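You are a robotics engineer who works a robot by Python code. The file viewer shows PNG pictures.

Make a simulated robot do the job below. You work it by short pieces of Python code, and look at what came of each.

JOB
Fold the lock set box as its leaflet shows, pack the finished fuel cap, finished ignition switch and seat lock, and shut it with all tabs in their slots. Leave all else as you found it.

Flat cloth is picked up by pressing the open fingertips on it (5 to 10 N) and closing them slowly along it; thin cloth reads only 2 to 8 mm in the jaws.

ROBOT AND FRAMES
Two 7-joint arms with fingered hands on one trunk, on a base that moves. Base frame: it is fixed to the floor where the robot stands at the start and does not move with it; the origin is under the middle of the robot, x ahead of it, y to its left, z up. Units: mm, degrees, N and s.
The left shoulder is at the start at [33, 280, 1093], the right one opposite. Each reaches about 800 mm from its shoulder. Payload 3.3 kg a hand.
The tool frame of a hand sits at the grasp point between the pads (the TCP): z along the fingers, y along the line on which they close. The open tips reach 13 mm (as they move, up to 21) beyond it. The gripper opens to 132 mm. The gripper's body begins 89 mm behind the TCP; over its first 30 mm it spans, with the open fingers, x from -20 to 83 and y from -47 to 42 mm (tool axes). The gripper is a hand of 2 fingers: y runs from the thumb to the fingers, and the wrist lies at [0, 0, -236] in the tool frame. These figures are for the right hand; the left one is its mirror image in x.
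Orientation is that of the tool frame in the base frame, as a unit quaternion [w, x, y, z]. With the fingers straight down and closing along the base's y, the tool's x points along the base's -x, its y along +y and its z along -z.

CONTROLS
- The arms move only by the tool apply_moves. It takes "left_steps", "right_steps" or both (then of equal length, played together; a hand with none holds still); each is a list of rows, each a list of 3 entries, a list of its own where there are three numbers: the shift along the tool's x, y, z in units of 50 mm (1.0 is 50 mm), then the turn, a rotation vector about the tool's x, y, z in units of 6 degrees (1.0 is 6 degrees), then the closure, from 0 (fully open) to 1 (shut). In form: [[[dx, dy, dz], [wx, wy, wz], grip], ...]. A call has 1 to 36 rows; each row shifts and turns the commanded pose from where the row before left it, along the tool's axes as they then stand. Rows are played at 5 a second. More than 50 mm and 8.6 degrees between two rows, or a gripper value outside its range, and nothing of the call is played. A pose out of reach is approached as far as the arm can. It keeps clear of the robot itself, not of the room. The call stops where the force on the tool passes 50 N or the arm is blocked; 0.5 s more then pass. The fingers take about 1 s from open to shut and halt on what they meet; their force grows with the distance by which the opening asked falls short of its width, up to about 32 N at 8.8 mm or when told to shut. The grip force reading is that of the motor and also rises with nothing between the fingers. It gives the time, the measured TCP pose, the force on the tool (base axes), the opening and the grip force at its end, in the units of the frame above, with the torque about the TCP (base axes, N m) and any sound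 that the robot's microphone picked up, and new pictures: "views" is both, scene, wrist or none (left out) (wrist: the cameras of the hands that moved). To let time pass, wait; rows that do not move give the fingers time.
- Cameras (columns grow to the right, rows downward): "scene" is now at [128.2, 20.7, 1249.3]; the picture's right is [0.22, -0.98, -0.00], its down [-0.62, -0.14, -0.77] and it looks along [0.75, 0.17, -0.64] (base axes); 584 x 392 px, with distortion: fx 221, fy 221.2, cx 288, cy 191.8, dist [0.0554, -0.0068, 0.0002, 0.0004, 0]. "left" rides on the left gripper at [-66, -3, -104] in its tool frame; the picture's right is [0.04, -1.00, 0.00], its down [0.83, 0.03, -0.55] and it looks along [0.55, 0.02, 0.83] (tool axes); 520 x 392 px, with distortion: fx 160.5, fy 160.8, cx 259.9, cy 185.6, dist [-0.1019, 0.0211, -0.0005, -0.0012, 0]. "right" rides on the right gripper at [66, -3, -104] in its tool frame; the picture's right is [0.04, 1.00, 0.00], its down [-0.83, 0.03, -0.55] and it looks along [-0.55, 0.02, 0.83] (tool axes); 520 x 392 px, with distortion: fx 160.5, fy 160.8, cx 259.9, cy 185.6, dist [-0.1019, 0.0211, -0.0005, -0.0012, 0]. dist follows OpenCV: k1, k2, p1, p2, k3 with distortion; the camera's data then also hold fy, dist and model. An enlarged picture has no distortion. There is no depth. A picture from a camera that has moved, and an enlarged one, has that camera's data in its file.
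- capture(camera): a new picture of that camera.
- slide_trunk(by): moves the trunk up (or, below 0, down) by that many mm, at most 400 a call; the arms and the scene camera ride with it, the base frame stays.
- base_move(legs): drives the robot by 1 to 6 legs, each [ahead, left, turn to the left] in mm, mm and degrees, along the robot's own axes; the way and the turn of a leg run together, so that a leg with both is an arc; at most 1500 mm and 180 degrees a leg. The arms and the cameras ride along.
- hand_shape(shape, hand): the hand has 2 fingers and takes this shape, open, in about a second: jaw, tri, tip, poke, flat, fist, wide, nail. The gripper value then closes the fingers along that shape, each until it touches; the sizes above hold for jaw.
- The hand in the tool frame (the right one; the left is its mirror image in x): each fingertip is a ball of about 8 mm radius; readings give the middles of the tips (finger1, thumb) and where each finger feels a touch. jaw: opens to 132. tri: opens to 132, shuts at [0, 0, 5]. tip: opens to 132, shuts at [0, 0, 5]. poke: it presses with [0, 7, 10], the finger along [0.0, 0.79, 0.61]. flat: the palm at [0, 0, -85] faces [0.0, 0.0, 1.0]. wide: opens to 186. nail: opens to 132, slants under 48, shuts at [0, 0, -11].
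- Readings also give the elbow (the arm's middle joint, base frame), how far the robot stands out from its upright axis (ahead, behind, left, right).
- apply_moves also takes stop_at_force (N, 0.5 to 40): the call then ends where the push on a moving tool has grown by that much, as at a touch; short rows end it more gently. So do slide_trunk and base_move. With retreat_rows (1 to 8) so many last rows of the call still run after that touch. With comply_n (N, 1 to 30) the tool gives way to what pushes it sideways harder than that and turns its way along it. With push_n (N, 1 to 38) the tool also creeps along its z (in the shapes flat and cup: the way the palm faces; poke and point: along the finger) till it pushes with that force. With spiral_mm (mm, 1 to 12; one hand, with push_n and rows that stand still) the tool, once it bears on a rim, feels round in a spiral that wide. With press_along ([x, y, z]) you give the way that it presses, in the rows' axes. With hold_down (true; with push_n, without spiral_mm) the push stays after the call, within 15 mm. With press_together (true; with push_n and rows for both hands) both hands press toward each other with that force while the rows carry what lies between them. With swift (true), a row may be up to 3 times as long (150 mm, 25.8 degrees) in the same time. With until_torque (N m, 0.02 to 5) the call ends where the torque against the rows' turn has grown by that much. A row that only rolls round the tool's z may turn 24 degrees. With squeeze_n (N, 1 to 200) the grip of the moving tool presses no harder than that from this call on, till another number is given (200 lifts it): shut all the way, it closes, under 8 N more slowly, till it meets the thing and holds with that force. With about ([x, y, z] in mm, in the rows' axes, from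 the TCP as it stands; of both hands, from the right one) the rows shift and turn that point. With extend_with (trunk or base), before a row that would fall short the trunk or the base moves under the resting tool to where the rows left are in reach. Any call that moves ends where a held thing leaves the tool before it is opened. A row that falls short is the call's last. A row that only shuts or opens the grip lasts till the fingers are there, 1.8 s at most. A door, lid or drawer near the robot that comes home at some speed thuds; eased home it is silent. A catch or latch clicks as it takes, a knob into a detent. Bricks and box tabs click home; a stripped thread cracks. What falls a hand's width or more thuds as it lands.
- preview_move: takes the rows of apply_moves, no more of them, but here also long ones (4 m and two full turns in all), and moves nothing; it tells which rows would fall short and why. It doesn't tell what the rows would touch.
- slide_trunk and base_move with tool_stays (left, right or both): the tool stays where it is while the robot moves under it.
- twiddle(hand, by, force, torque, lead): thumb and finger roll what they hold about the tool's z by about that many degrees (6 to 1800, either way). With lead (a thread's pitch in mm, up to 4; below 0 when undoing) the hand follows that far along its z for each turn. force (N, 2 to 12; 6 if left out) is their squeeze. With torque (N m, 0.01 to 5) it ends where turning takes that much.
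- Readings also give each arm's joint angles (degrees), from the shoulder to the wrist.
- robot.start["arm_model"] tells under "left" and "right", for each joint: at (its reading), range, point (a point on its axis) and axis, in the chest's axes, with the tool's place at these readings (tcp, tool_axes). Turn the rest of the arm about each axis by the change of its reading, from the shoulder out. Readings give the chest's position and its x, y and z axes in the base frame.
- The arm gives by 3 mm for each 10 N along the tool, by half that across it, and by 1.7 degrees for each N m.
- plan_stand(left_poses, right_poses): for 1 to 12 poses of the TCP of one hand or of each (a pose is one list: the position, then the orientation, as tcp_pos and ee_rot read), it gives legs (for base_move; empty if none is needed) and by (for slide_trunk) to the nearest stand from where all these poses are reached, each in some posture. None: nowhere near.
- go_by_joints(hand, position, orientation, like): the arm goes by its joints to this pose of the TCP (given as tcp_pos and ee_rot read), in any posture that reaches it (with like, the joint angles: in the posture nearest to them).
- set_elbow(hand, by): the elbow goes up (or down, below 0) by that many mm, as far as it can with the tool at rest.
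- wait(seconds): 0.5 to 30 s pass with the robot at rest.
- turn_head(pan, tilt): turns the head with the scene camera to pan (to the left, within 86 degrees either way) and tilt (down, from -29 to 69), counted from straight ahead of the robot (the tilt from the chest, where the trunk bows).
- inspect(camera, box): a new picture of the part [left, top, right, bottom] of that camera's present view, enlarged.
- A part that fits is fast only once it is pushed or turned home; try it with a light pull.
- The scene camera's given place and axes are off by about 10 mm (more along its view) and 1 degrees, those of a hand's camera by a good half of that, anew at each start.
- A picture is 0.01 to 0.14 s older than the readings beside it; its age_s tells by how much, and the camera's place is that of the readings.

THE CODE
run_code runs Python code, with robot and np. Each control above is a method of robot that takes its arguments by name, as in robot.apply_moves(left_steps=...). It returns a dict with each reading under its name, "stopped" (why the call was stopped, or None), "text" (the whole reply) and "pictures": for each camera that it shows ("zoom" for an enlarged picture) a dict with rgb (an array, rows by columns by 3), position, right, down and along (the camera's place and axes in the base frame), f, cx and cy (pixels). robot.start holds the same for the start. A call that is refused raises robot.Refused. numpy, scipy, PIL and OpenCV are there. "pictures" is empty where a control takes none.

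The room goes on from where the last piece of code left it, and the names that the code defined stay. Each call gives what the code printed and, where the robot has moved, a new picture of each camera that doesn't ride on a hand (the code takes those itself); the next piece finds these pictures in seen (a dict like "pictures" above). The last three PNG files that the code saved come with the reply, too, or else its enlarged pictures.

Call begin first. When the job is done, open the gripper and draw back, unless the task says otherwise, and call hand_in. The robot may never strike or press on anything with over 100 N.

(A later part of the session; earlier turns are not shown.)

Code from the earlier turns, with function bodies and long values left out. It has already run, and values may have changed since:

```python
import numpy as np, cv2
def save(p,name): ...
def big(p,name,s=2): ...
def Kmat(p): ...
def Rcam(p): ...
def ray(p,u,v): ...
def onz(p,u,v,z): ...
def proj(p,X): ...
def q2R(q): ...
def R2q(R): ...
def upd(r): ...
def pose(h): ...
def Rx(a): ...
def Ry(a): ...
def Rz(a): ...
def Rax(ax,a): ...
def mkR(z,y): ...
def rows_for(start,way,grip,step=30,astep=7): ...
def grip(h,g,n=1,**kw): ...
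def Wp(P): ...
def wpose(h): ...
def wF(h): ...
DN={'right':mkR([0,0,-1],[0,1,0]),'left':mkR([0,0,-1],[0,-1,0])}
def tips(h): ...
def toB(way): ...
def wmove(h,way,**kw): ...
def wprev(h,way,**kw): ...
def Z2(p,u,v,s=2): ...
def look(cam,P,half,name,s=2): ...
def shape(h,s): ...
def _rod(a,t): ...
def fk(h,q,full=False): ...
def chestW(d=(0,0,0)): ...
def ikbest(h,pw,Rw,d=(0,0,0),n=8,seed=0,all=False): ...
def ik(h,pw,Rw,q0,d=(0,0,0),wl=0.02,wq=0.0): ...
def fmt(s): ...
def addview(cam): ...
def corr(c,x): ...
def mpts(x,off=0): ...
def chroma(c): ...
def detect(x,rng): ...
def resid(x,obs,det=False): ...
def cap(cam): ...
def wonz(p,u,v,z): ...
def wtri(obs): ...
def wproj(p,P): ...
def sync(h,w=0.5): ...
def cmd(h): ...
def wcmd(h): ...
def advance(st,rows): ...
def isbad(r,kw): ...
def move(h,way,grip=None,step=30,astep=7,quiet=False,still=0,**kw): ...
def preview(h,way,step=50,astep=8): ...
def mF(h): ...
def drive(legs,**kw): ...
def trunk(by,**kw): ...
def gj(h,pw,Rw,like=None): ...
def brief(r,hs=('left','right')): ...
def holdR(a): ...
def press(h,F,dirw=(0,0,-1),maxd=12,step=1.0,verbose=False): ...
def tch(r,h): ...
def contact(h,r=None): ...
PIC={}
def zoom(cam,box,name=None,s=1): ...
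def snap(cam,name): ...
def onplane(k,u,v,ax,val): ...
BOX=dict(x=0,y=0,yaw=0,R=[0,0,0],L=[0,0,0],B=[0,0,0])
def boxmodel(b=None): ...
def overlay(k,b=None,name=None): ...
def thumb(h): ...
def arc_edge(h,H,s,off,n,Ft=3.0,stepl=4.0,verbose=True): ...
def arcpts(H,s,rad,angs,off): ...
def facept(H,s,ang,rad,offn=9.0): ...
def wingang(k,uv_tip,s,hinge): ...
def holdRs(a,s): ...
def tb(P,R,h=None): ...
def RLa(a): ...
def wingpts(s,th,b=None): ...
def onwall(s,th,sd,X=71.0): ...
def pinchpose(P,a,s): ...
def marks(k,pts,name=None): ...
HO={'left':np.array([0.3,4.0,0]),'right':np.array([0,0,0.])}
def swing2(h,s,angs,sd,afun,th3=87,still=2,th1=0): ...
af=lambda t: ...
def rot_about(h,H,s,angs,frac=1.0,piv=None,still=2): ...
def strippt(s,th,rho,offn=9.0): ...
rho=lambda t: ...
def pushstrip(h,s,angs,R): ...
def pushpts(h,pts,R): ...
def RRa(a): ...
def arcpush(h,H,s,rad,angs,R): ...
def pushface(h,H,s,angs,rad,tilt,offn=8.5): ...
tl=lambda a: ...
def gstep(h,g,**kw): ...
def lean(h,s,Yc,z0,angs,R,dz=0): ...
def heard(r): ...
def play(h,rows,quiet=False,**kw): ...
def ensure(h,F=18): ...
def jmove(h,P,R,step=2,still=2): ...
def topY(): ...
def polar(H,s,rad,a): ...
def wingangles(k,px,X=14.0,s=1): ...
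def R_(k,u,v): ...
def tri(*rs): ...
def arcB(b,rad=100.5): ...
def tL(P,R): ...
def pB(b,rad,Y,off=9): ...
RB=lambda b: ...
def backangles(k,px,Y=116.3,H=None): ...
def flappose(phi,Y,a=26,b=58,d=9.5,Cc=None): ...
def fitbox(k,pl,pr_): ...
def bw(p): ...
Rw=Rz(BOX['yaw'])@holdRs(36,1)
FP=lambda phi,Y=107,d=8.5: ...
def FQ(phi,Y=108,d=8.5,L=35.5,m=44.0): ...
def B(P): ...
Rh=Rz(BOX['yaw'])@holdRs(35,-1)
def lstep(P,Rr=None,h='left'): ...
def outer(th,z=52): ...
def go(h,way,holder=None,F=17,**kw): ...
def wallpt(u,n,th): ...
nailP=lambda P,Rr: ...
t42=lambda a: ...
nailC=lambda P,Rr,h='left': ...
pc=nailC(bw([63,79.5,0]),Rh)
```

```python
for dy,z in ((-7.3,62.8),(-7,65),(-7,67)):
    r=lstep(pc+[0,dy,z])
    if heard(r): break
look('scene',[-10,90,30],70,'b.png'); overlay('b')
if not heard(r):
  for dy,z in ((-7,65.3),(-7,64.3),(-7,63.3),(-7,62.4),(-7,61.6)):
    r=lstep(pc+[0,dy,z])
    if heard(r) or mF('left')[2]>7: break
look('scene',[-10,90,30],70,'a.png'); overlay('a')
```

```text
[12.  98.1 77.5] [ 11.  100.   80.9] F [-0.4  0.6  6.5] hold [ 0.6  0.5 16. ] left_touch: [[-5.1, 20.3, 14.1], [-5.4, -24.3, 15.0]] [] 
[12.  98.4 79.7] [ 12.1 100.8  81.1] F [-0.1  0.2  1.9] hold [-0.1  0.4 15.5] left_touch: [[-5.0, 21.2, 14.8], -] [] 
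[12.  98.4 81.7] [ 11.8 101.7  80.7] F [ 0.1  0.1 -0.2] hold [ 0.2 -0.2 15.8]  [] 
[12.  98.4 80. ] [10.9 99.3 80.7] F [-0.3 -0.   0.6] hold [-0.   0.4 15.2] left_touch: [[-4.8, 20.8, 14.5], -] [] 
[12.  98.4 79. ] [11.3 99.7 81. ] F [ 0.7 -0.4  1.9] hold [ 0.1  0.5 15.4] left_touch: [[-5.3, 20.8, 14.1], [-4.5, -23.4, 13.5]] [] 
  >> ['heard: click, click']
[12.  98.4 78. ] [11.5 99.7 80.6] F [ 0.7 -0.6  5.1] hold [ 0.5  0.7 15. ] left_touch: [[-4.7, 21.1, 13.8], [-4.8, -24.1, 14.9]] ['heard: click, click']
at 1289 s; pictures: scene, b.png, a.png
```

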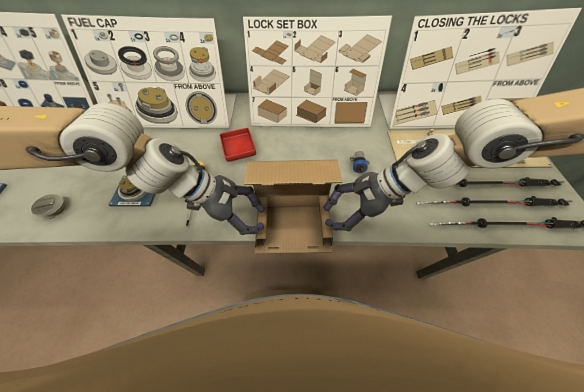

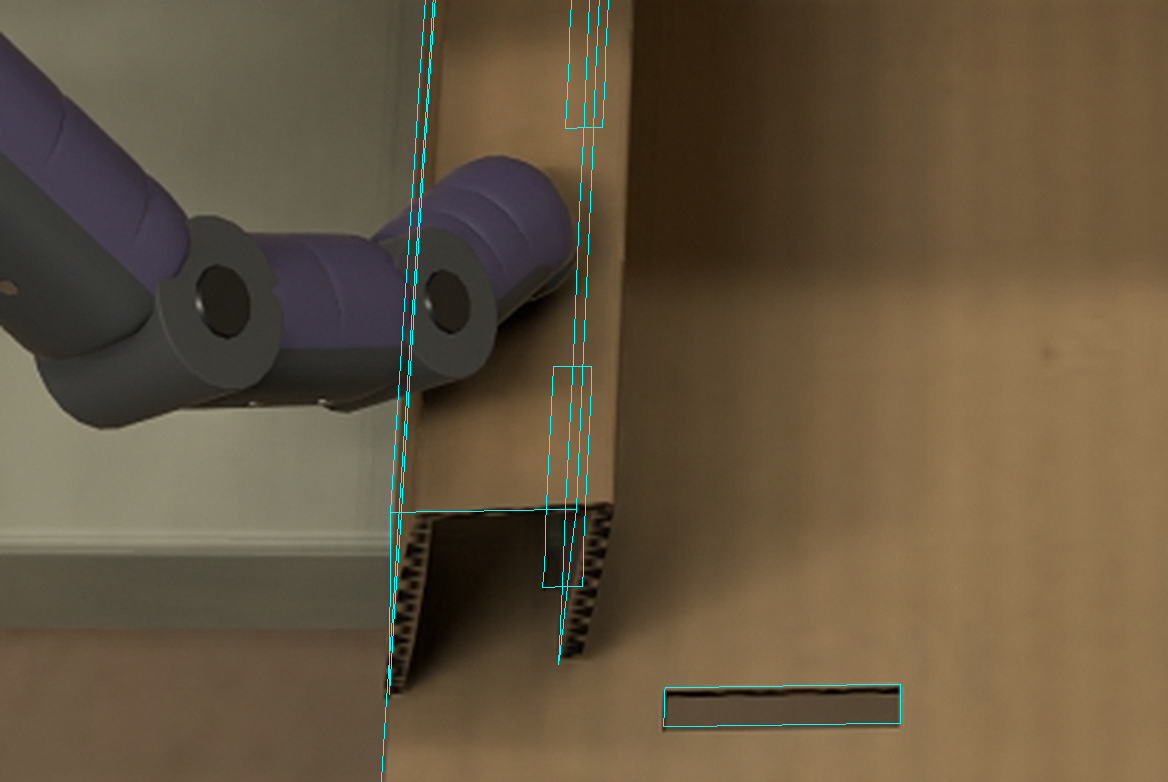

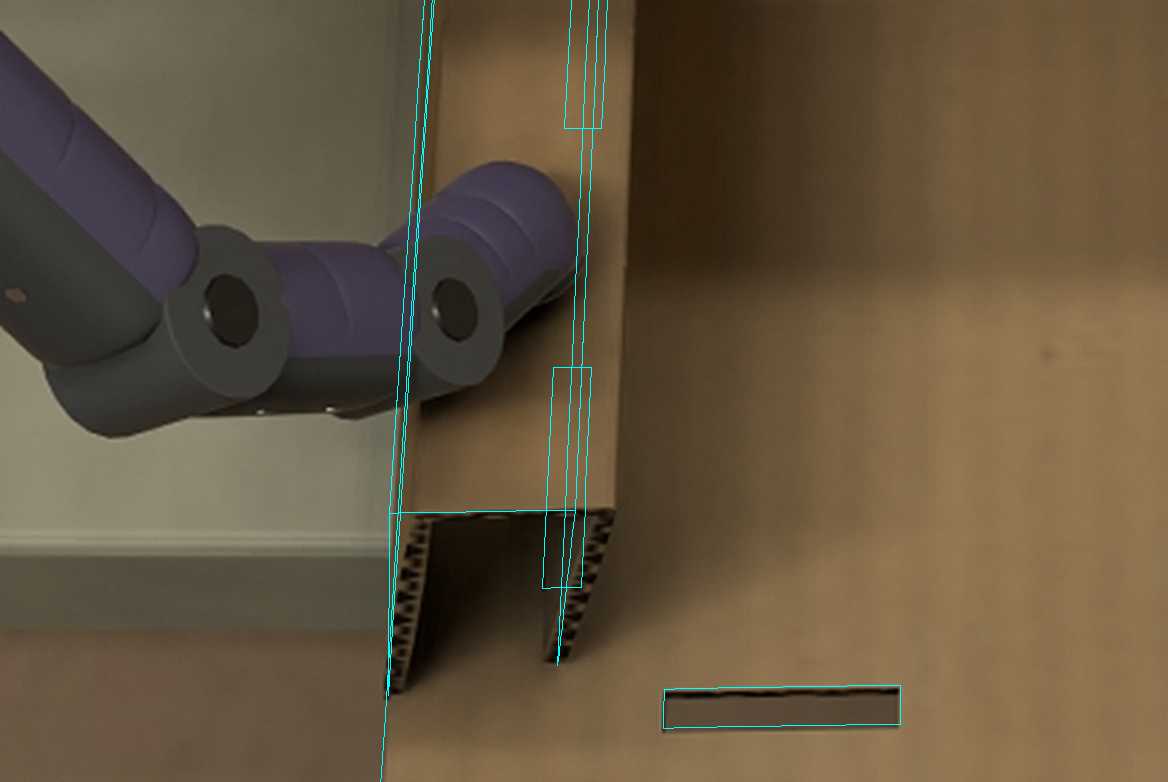

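```python
e=bw([63,63.5,63.5]); print(e)
r=go('left',[(pc+[0,-7,68],Rh),([e[0],e[1]+4,86],Rh),([e[0],e[1]-0.5,82],Rh),([e[0],e[1]-0.5,77],Rh)],holder='right',step=4)
for z in (74.5,72.5,71.3,70.3,69.5):
    r=lstep([e[0],e[1]-0.5,z])
    if mF('left')[2]>4.8 or r['stopped']: break
zz=z-0.3
look('scene',[-10,90,30],70,'b.png'); overlay('b')
for dy in (1.5,3.5,5.5):
    r=lstep([e[0],e[1]+dy,zz])
    if r['stopped']: break
BOX['L']=[96,84,96]
look('scene',[-10,90,30],70,'a.png'); overlay('a')
```

```text
[12.2 82.  63.5]
[12.2 81.5 74.5] [12.4 83.5 76. ] F [0.6 0.3 0.8] hold [ 0.3  0.8 14.7] left_touch: [-, [-7.0, -22.2, 7.4]] [] 
[12.2 81.5 72.5] [11.6 83.3 74.7] F [ 0.1 -1.2  2.9] hold [ 0.4  0.5 15.1] left_touch: [[-6.3, 21.1, 5.6], [-6.8, -20.7, 5.0]] [] 
[12.2 81.5 71.3] [12.2 83.5 73. ] F [-0.5 -1.7  3.3] hold [-0.5  1.2 15.5] left_touch: [[-7.7, 23.2, 4.0], [-7.4, -22.0, 4.1]] [] 
[12.2 81.5 70.3] [11.8 82.7 71.4] F [-0.2 -2.3  3.9] hold [ 0.   1.2 15.8] left_touch: [[-6.6, 23.0, 3.7], [-7.0, -22.1, 4.1]] [] 
[12.2 81.5 69.5] [11.9 81.3 71.2] F [ 0.  -3.1  4.2] hold [-0.2  1.7 15.3] left_touch: [[-7.5, 23.7, 3.1], [-7.1, -22.2, 3.4]] [] 
  >> ['heard: click, click']
[12.2 83.5 69.2] [12.7 83.4 72. ] F [ 0.2 -3.8  4.3] hold [ 0.4  1.7 14.8] left_touch: [[-6.3, 22.8, 2.9], [-6.8, -22.7, 3.0]] ['heard: click, click'] 
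[12.2 85.5 69.2] [12.1 86.9 70.7] F [ 0.2 -4.2  5.1] hold [ 0.3  1.6 15.2] left_touch: [[-5.8, 24.2, 2.3], [-6.1, -23.0, 2.0]] [] 
  >> ['heard: click, click']
[12.2 87.5 69.2] [11.4 88.8 72.3] F [ 0.  -3.4  4.2] hold [-0.2  2.7 14.9] left_touch: [[-7.2, 23.7, 1.8], [-7.7, -23.2, 2.4]] ['heard: click, click']
at 1301 s; pictures: scene, b.png, a.png
```

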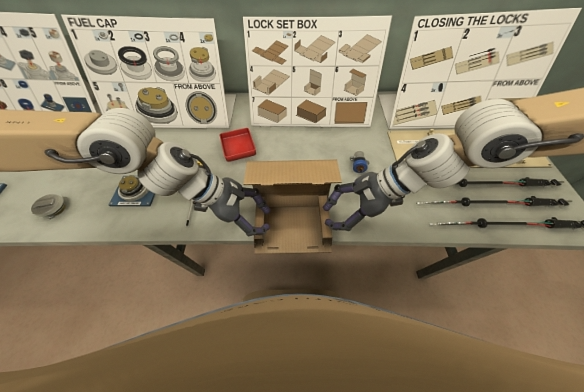

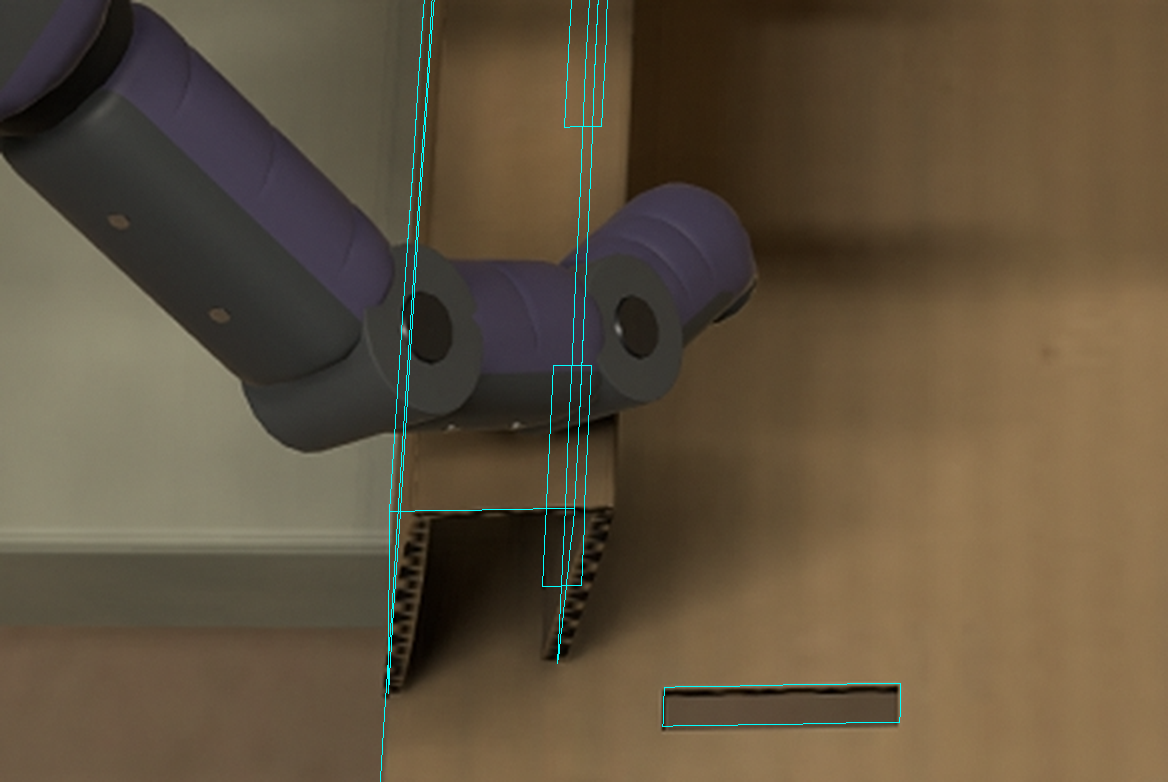

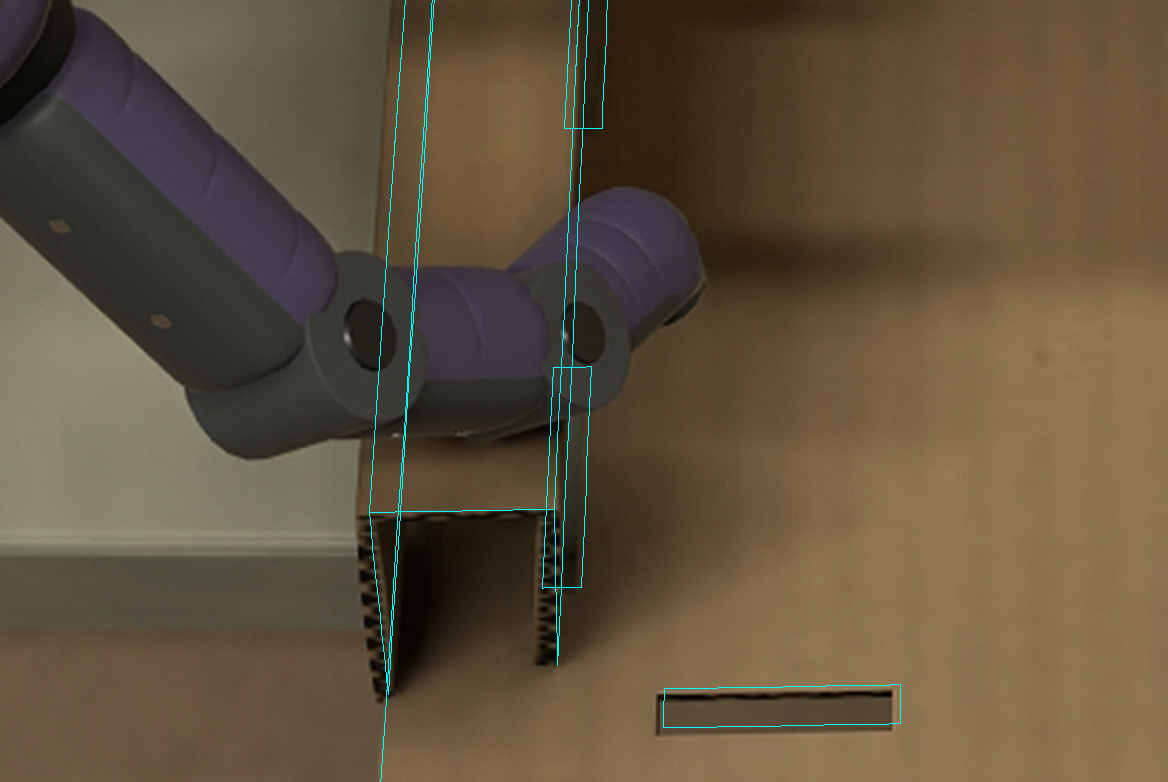

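```python
r=go('left',[([e[0],e[1]+2,70.5],Rh),([e[0],e[1]-1,75],Rh),([e[0],e[1]-1,90],Rh)],step=2.5)
r=go('left',[([10,120,120],Rh),([10,210,150],Rh)])
pm,_=wpose('right'); print(pm,wcmd('right')[0],mF('right'))
r=go('right',[(pm+[0,-0.5,1],Rw),(pm+[0,-1,8],Rw)],step=1.5)
r=go('right',[(pm+[-8,-10,30],Rw),([0,-200,150],Rw)])
r=upd(robot.wait(seconds=2)); print(heard(r))
look('scene',[10,20,60],170,'a.png')
look('left',[10,-60,10],80,'b.png')
look('right',[10,95,10],80,'c.png')
```

```text
[ 20.1 -63.7  78.8] [ 18.6 -66.5  72.4] [-0.3 -0.1 15.3]
[]
at 1315 s; pictures: scene, a.png, b.png, c.png
```

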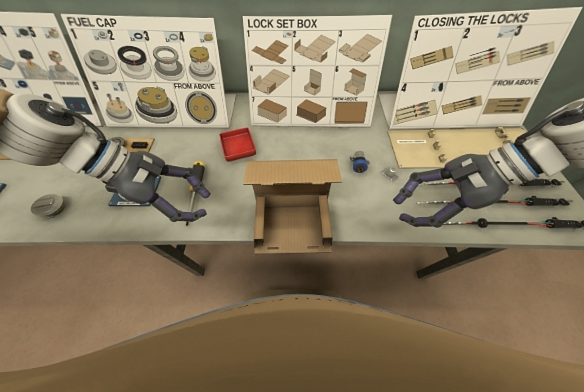

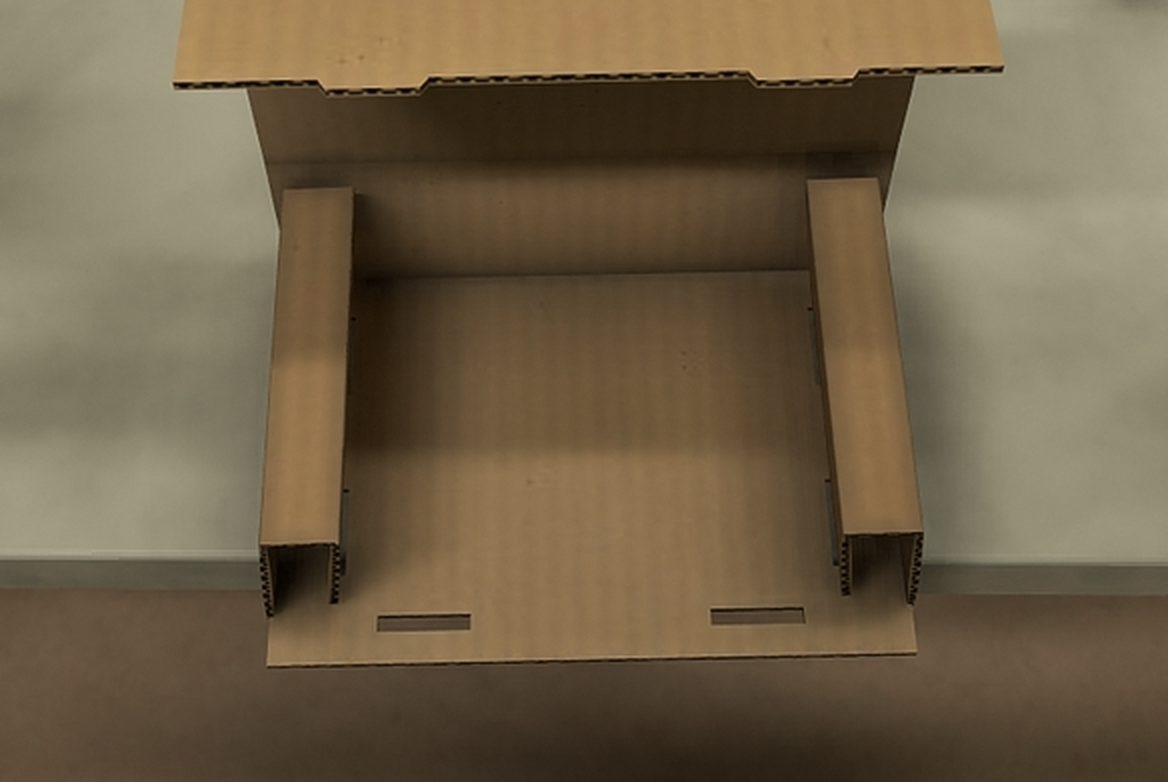

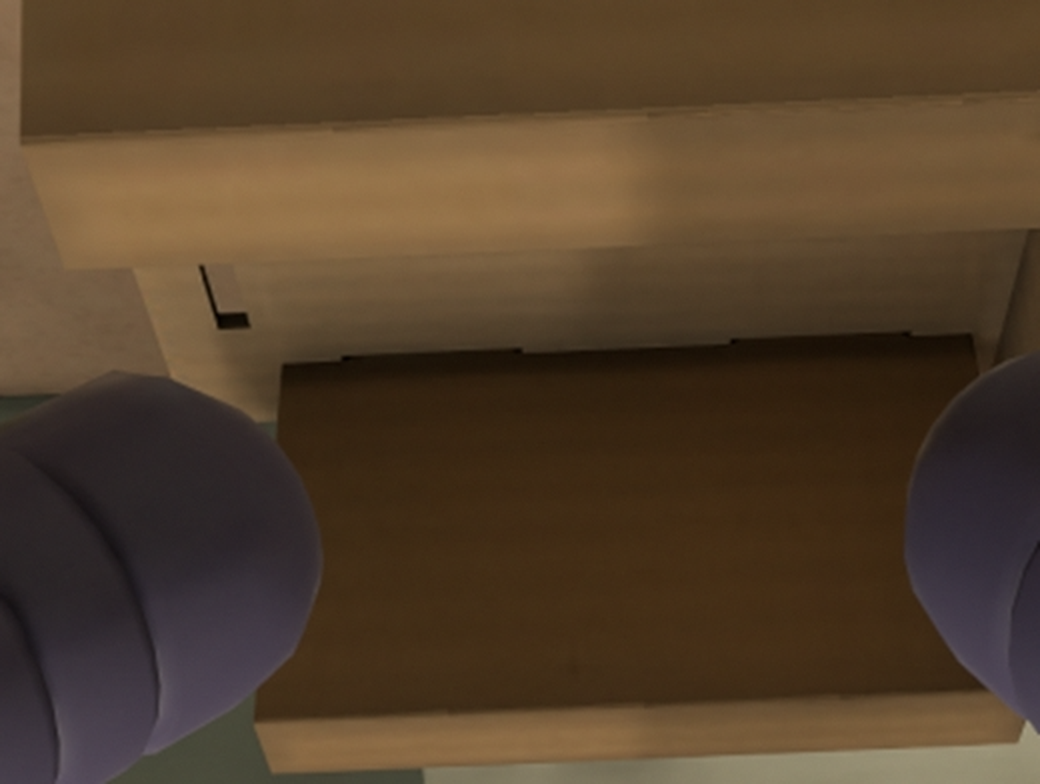

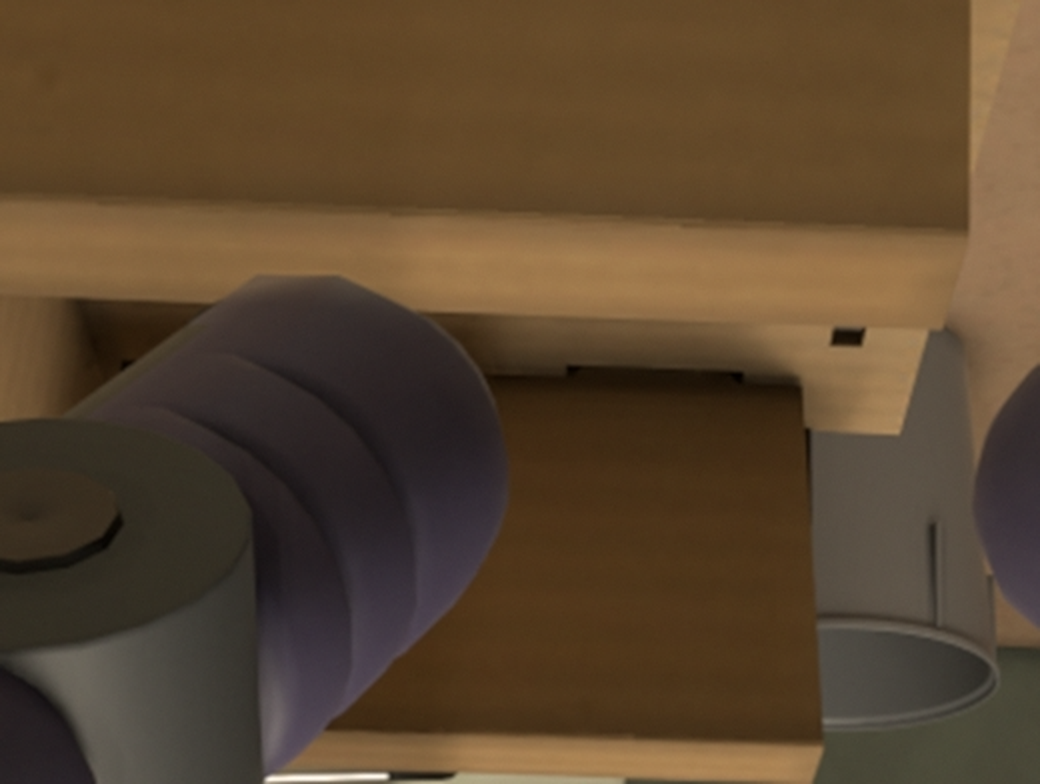

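```python
fitbox('a',(267,665),(917,653)); BOX['L']=[96,84,96]; BOX['R']=[96,84,96]; BOX['B']=[82,1,91]; overlay('a')
r=grip('right',0.0,n=3,quiet=True)
for t in (0,6,12):
    Rr=Ry(-t)@DN['right']; print(t)
    x=wprev('right',[([-30,-130,150],RRa(10)),([-58,19.5,120],Rr),([-58,19.5,36],Rr),([12,19.5,36],Rr)])
```

```text
{'x': -49.9, 'y': 17.8, 'yaw': 1.47, 'R': [95, 85, 95], 'L': [96, 84, 96], 'B': [84, 3, 92]} width 192.5041324418957
0
every row is in reach
right fingertips at the last pose, as now bent (base frame): [[595.0, 164.0, 831.0], [606.0, 15.0, 833.0]]
6
every row is in reach
right fingertips at the last pose, as now bent (base frame): [[596.0, 164.0, 831.0], [606.0, 15.0, 832.0]]
12
right hand would fall short: row 16, 17, 18 (row 16: the arm would meet the robot's body; short by 10.0 mm and 1.0 degrees; another posture of the arm reaches the last pose; with extend_with the robot looks for a place from which the rows are in reach)
right fingertips at the last pose, as now bent (base frame): [[596.0, 164.0, 831.0], [606.0, 15.0, 832.0]]
at 1317 s; pictures: scene, a.png
```

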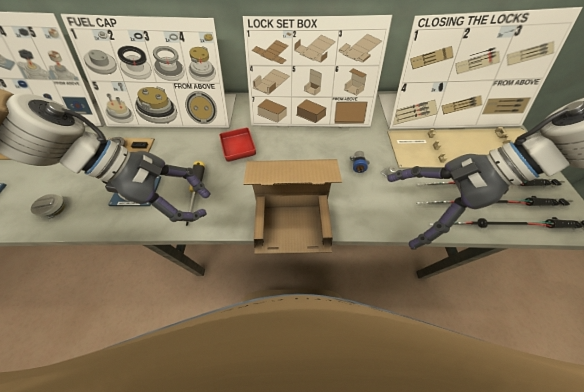

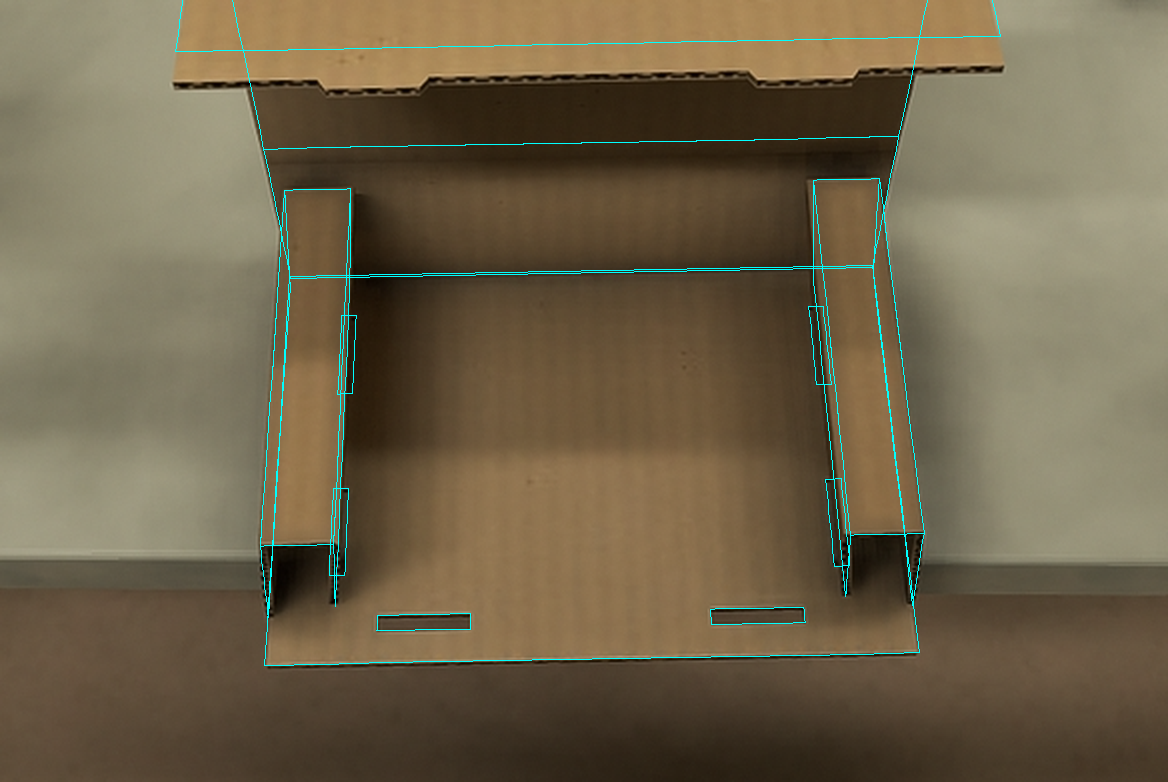

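```python
Rr=Ry(-6)@DN['right']
r=go('right',[([-40,-150,150],RRa(10)),([-58,19.5,120],Rr),([-58,19.5,36],Rr)]); print(tips('right'),mF('right'))
look('scene',[-20,20,40],150,'b.png')
r=go('right',[([-30,19.5,36],Rr)],step=4); print(tips('right'),mF('right'))
look('scene',[10,20,40],150,'a.png'); overlay('a')
```

```text
[array([-58.1,  92.4,  31. ]), array([-56.8, -57.4,  31.4])] [ 0.1  0.4 -0.4]
[array([-29.1,  93.3,  32.3]), array([-28.1, -56.5,  32.7])] [ 0.2  0.2 -0.4]
at 1326 s; pictures: scene, b.png, a.png
```

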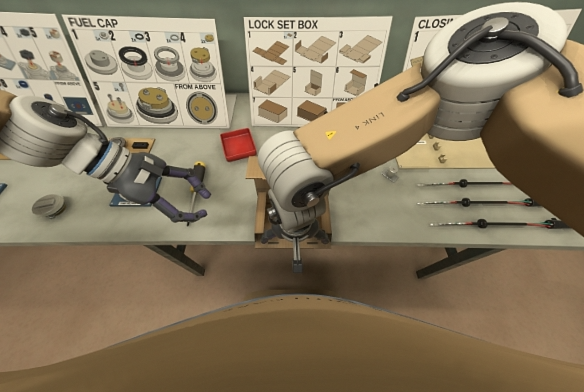

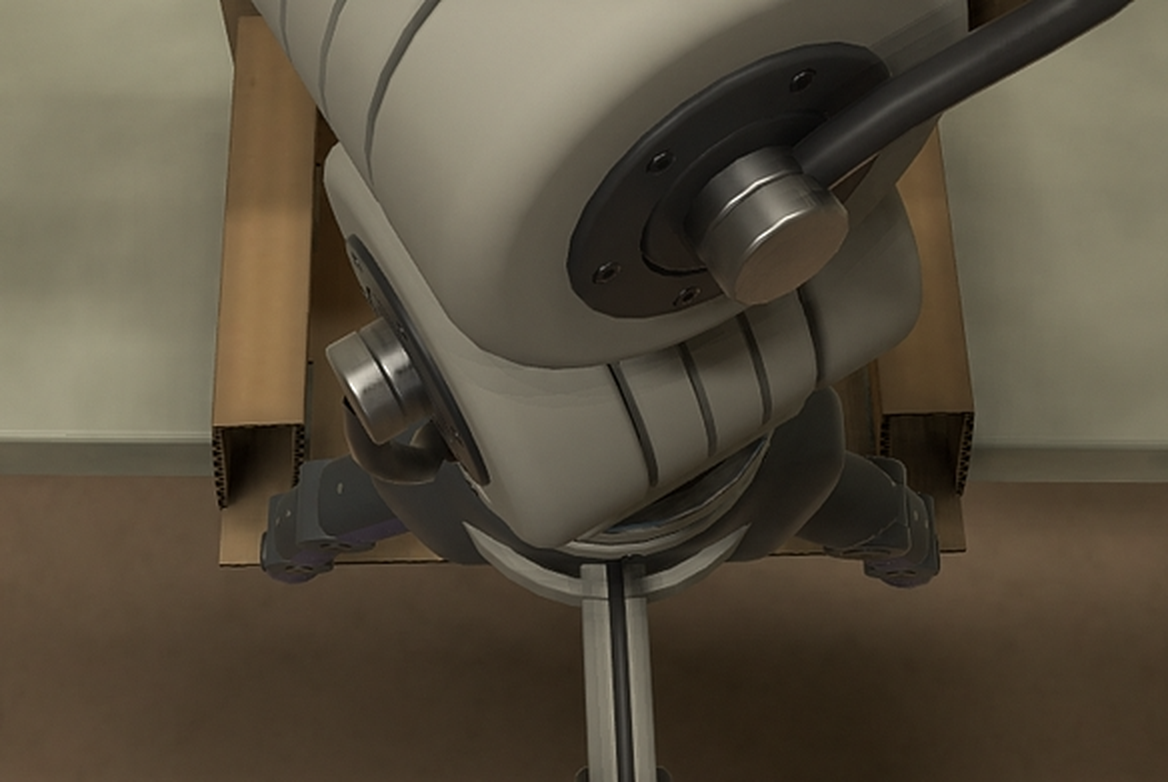

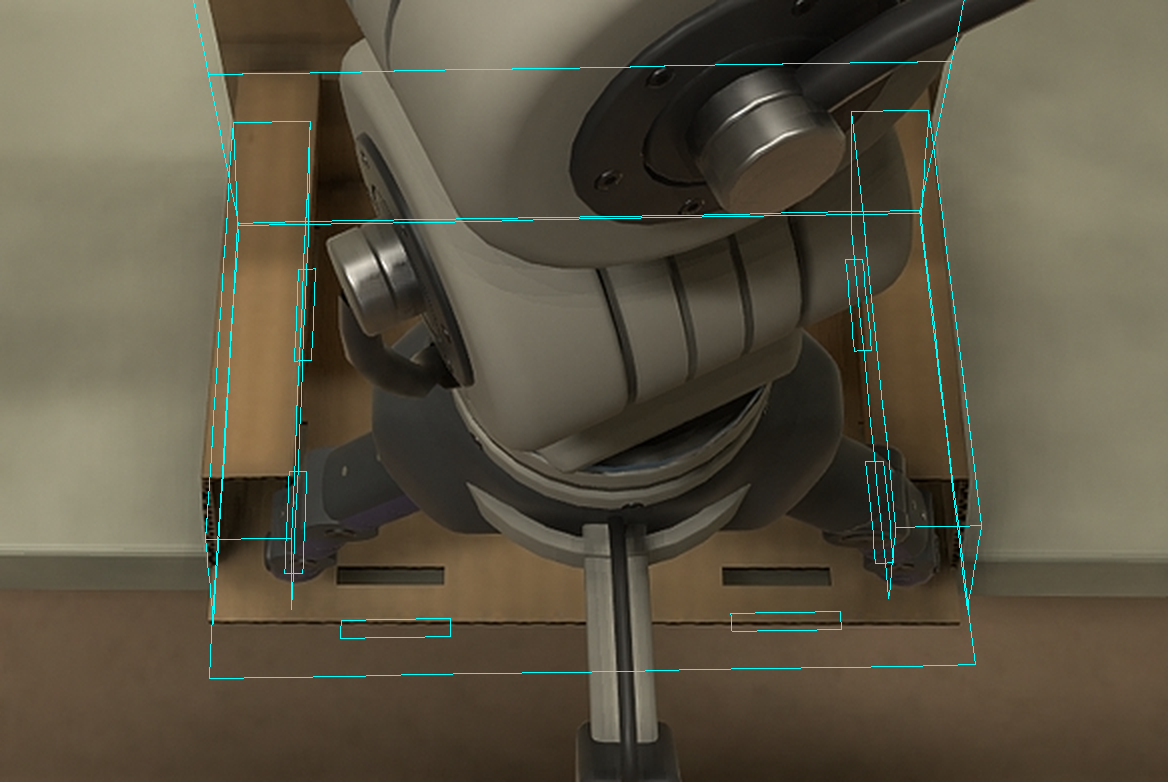

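```python
r=go('right',[([14,19.5,36],Rr)],step=4); print(tips('right'),mF('right'))
r=go('right',[([-5,19.5,38],Rr),([-10,19.5,110],Rr),([-10,-170,170],RRa(10))],step=15)
look('scene',[60,20,60],170,'a.png')
look('scene',[215,-230,15],100,'b.png')
look('scene',[75,660,15],100,'c.png')
```

```text
[array([15.7, 93.9, 32. ]), array([ 16.7, -55.9,  32.4])] [-0.1  0.4 -0. ]
at 1334 s; pictures: scene, a.png, b.png, c.png
```

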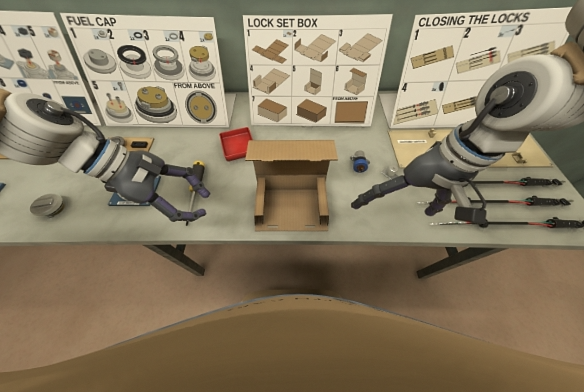

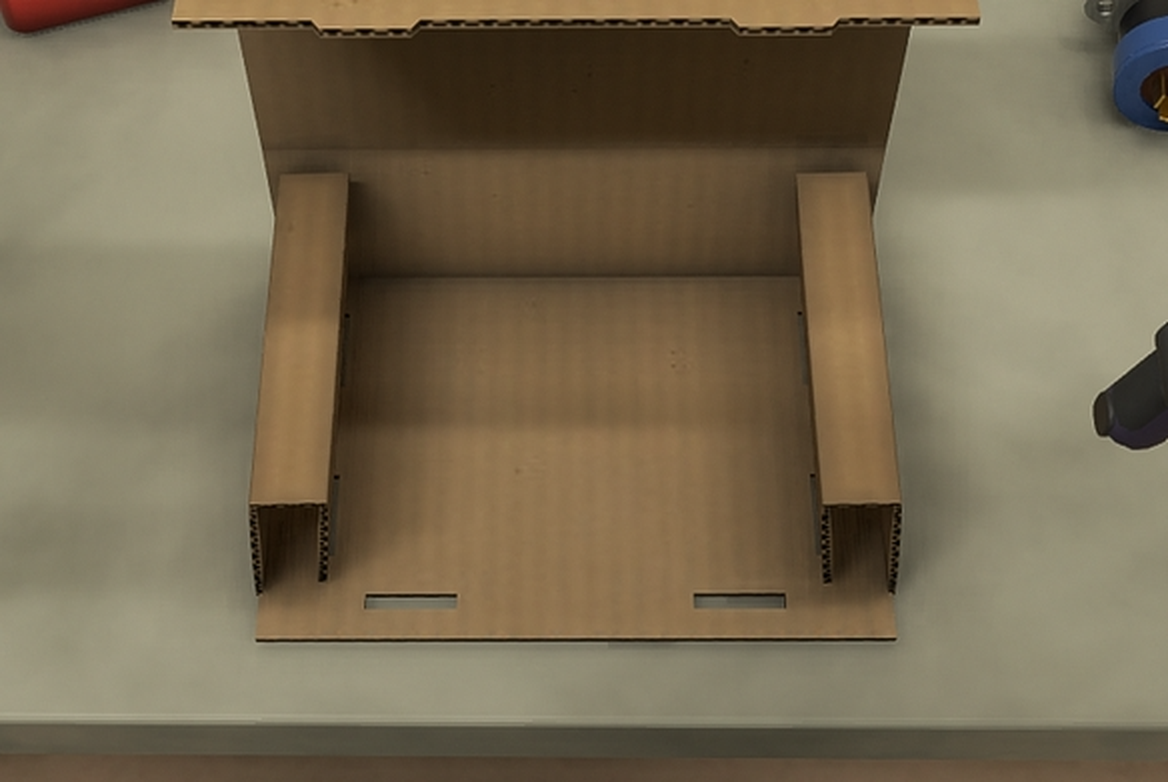

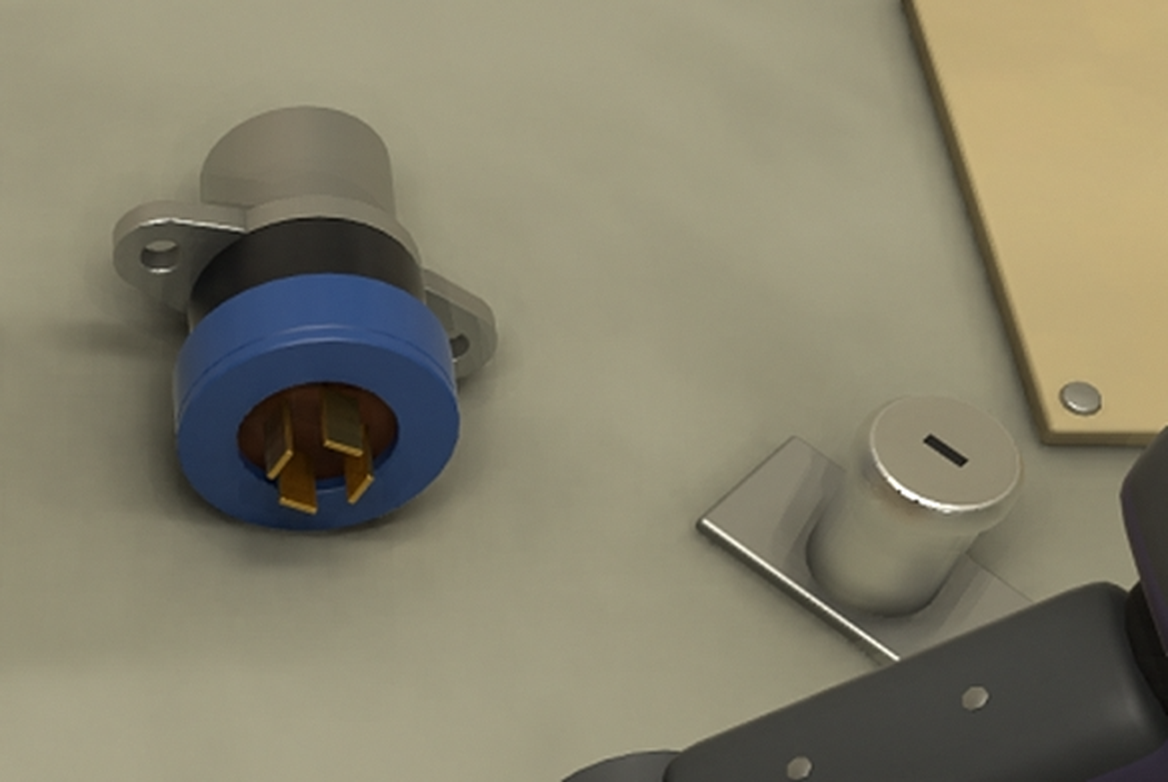

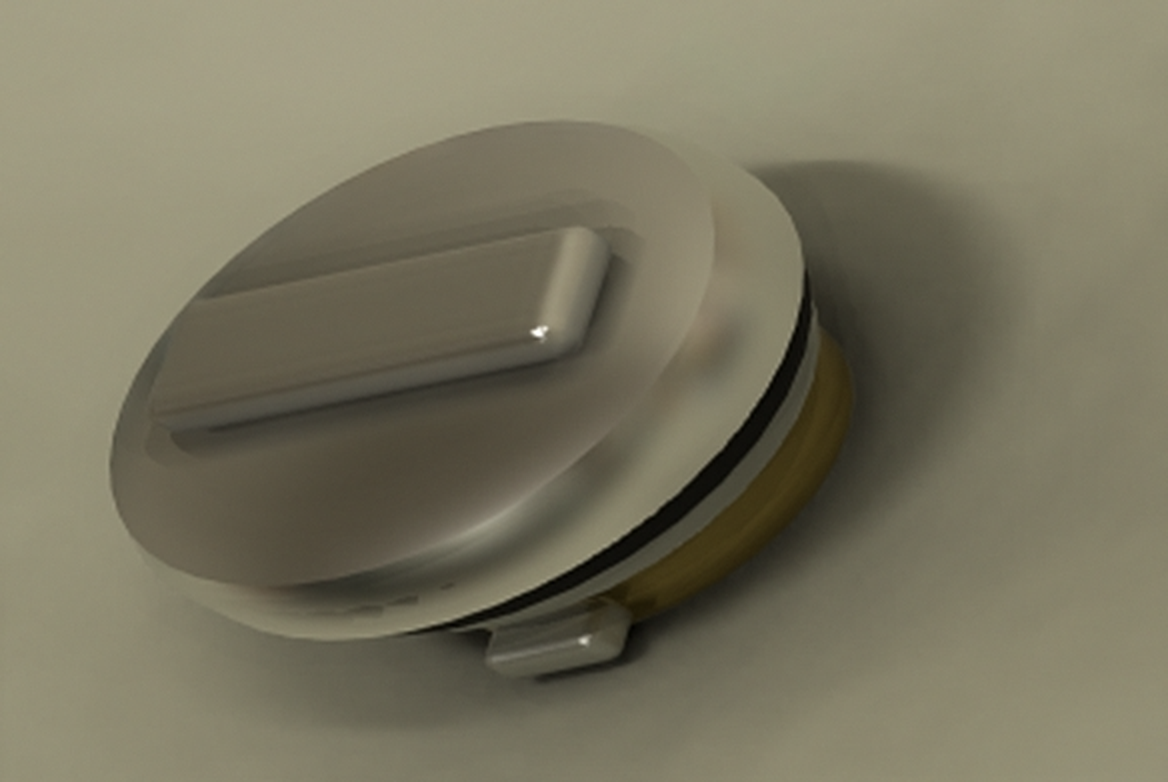

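```python
fitbox('a',(256,638),(896,638))
PIC['s1']=PIC['b']; PIC['s2']=PIC['c']
print('ring face centre',onplane('b',318,430,2,23), 'ring L/R',onplane('b',177,425,2,23),onplane('b',460,420,2,23))
print('plate',onplane('b',697,522,2,3),onplane('b',795,436,2,3),'cyl base',onplane('b',878,560,2,3))
print('cap top',onplane('c',412,352,2,40))
x=wprev('right',[([120,-220,170],RRa(5)),([205,-225,150],Ry(-15)@DN['right'])])
r=go('right',[([120,-220,170],RRa(5)),([205,-225,150],Ry(-15)@DN['right'])])
look('right',[225,-230,15],100,'b.png')
look('scene',[215,-230,15],100,'c.png')
```

```text
{'x': 7.3, 'y': 22.5, 'yaw': 0.34, 'R': [96, 84, 96], 'L': [96, 84, 96], 'B': [82, 1, 91]} width 192.29015277412634
ring face centre [ 201.3 -183.2   23. ] ring L/R [ 202.3 -161.5   23. ] [ 203.3 -205.4   23. ]
plate [ 198.7 -247.8    3. ] [ 215.9 -266.9    3. ] cyl base [ 191.3 -274.5    3. ]
cap top [ 66.1 651.4  40. ]
every row is in reach
right fingertips at the last pose, as now bent (base frame): [[806.0, -66.0, 947.0], [816.0, -215.0, 948.0]]
at 1337 s; pictures: scene, b.png, c.png
```

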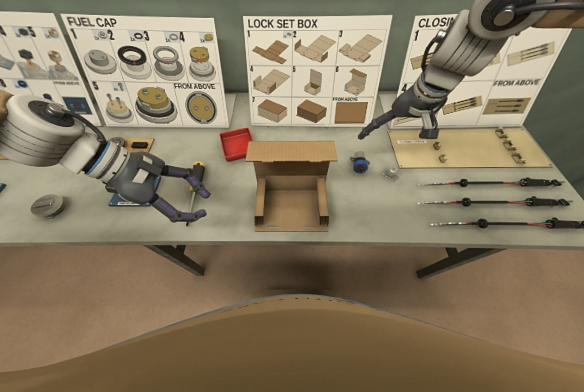

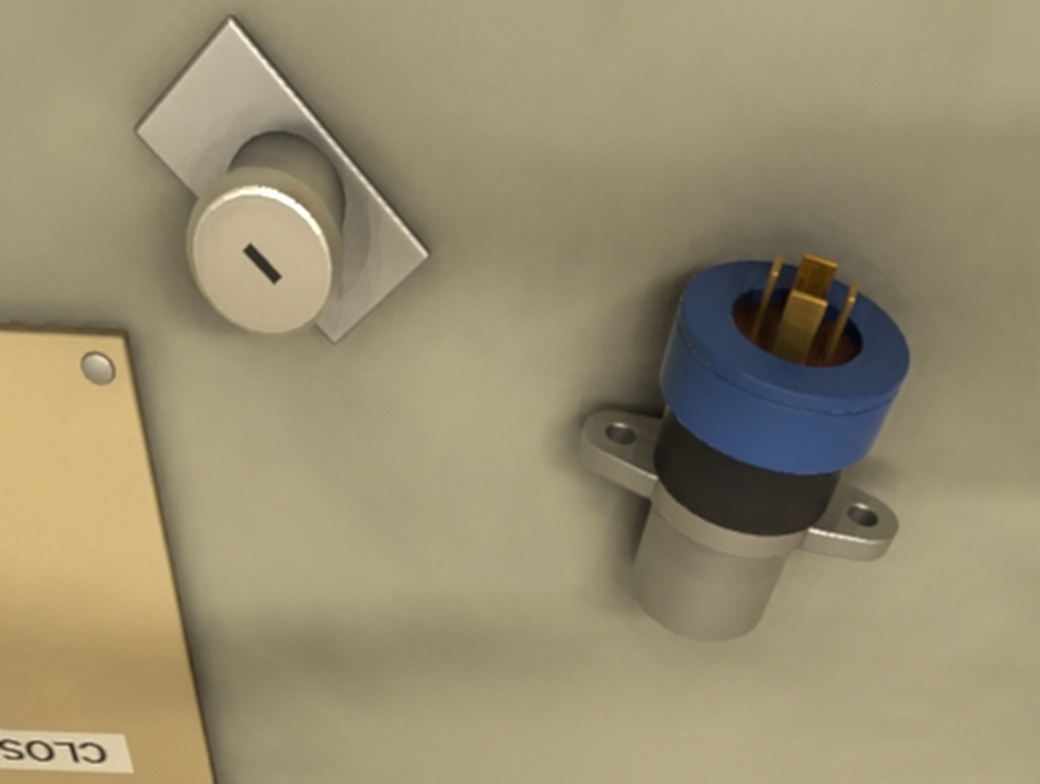

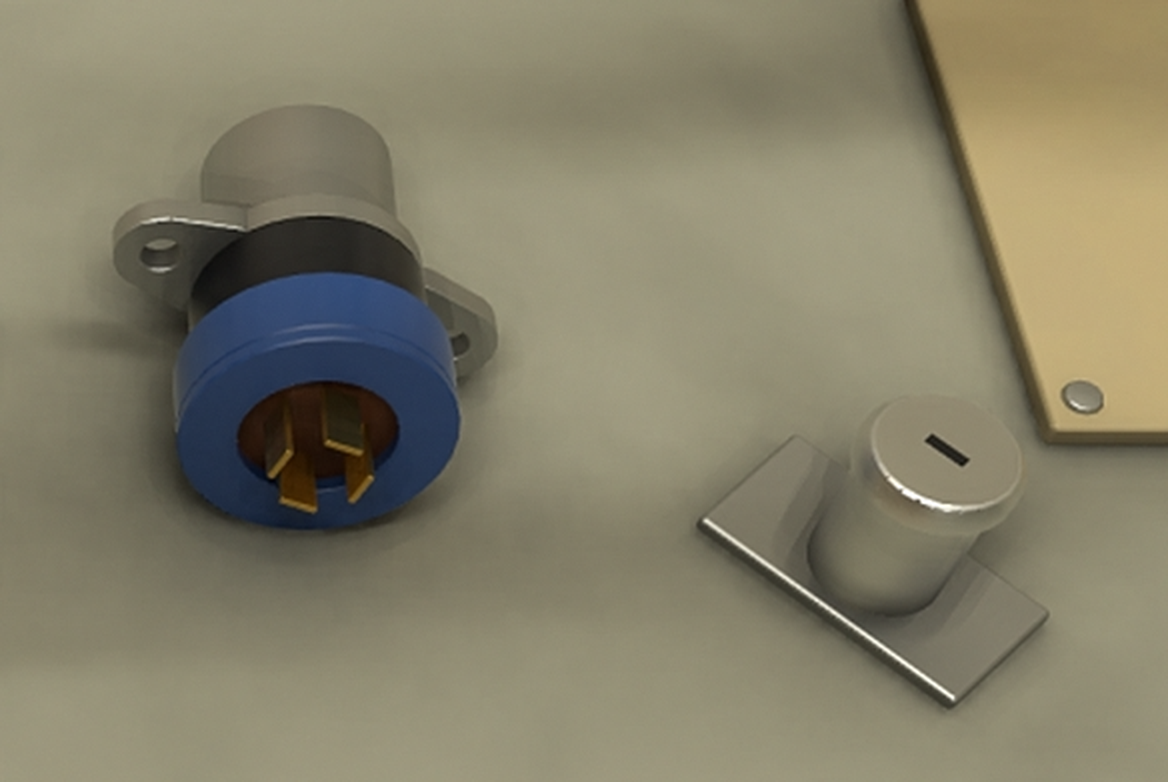

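```python
for n,c,b in [('key',(947,450),(262,263)),('p1',(697,522),(428,255)),('p2',(952,706),(231,17)),('p3',(1048,613),(137,129)),('p4',(795,436),(335,342)),('earL',(159,254),(863,515)),('earR',(458,343),(620,433)),('ring',(318,432),(797,328)),('pin',(343,448),(810,296))]:
    print(n,tri(R_('c',*c),R_('b',*b)), 'z3',onplane('c',*c,2,3),onplane('b',*b,2,3))
print('ring sides',onplane('b',662,365,2,21),onplane('b',890,420,2,21))
print('black',onplane('b',655,455,2,19),onplane('b',838,490,2,19))
print('nose',onplane('b',636,575,2,16),onplane('b',772,605,2,16),onplane('b',708,636,2,30))
print('lock head',onplane('b',190,258,2,35),onplane('b',340,262,2,35))
```

```text
key (array([ 192.9, -273.9,   30.2]), [1.2, 1.2]) z3 [ 212.9 -290.1    3. ] [ 204.6 -278.4    3. ]
p1 (array([ 202.2, -248.6,   -0.5]), [1.2, 1.2]) z3 [ 198.5 -247.5    3. ] [ 201.8 -247.7    3. ]
p2 (array([ 167.2, -280.6,   -1.3]), [1.2, 1.2]) z3 [ 163.5 -279.3    3. ] [ 167.  -278.8    3. ]
p3 (array([ 183.7, -298.9,    0.3]), [1.2, 1.2]) z3 [ 181.1 -298.3    3. ] [ 183.6 -297.1    3. ]
p4 (array([ 218.2, -267. ,    1.2]), [1.3, 1.3]) z3 [ 215.7 -266.6    3. ] [ 218.5 -266.     3. ]
earL (array([ 236.3, -162.6,   25.1]), [1.3, 1.3]) z3 [ 253.3 -170.5    3. ] [ 250.7 -154.8    3. ]
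earR (array([ 226.9, -210.9,   14.6]), [1.5, 1.5]) z3 [ 234.6 -216.3    3. ] [ 234.5 -209.     3. ]
ring (array([ 202.2, -182.7,   22.9]), [1.2, 1.2]) z3 [ 216.3 -190.7    3. ] [ 211.9 -177.4    3. ]
pin (array([ 194. , -183.3,   29.7]), [1.3, 1.3]) z3 [ 213.1 -194.2    3. ] [ 206.  -176.2    3. ]
ring sides [ 211.9 -204.6   21. ] [ 220.3 -160.6   21. ]
black [ 230.3 -203.4   19. ] [ 236.1 -166.3   19. ]
nose [ 259.3 -203.7   16. ] [ 265.5 -173.3   16. ] [ 264.1 -188.9   30. ]
lock head [ 191.6 -283.6   35. ] [ 191.2 -259.8   35. ]
at 1337 s; pictures: none, as the robot has not moved
```

```python
PIC['r1']=PIC['b']; PIC['s1']=PIC['c']
r=grip('left',0.1,n=2,quiet=True)
Rc=Rz(45)@Ry(-10)@DN['left']
x=wprev('left',[([20,400,200],DN['left']),([60,640,160],Rc),([66,651,35],Rc)])
r=go('left',[([20,400,200],DN['left']),([60,640,160],Rc)])
look('left',[66,651,25],80,'b.png')
look('scene',[66,651,25],80,'c.png')
```

```text
every row is in reach
left fingertips at the last pose, as now bent (base frame): [[660.0, 683.0, 830.0], [558.0, 771.0, 830.0]]
at 1345 s; pictures: scene, b.png, c.png
```

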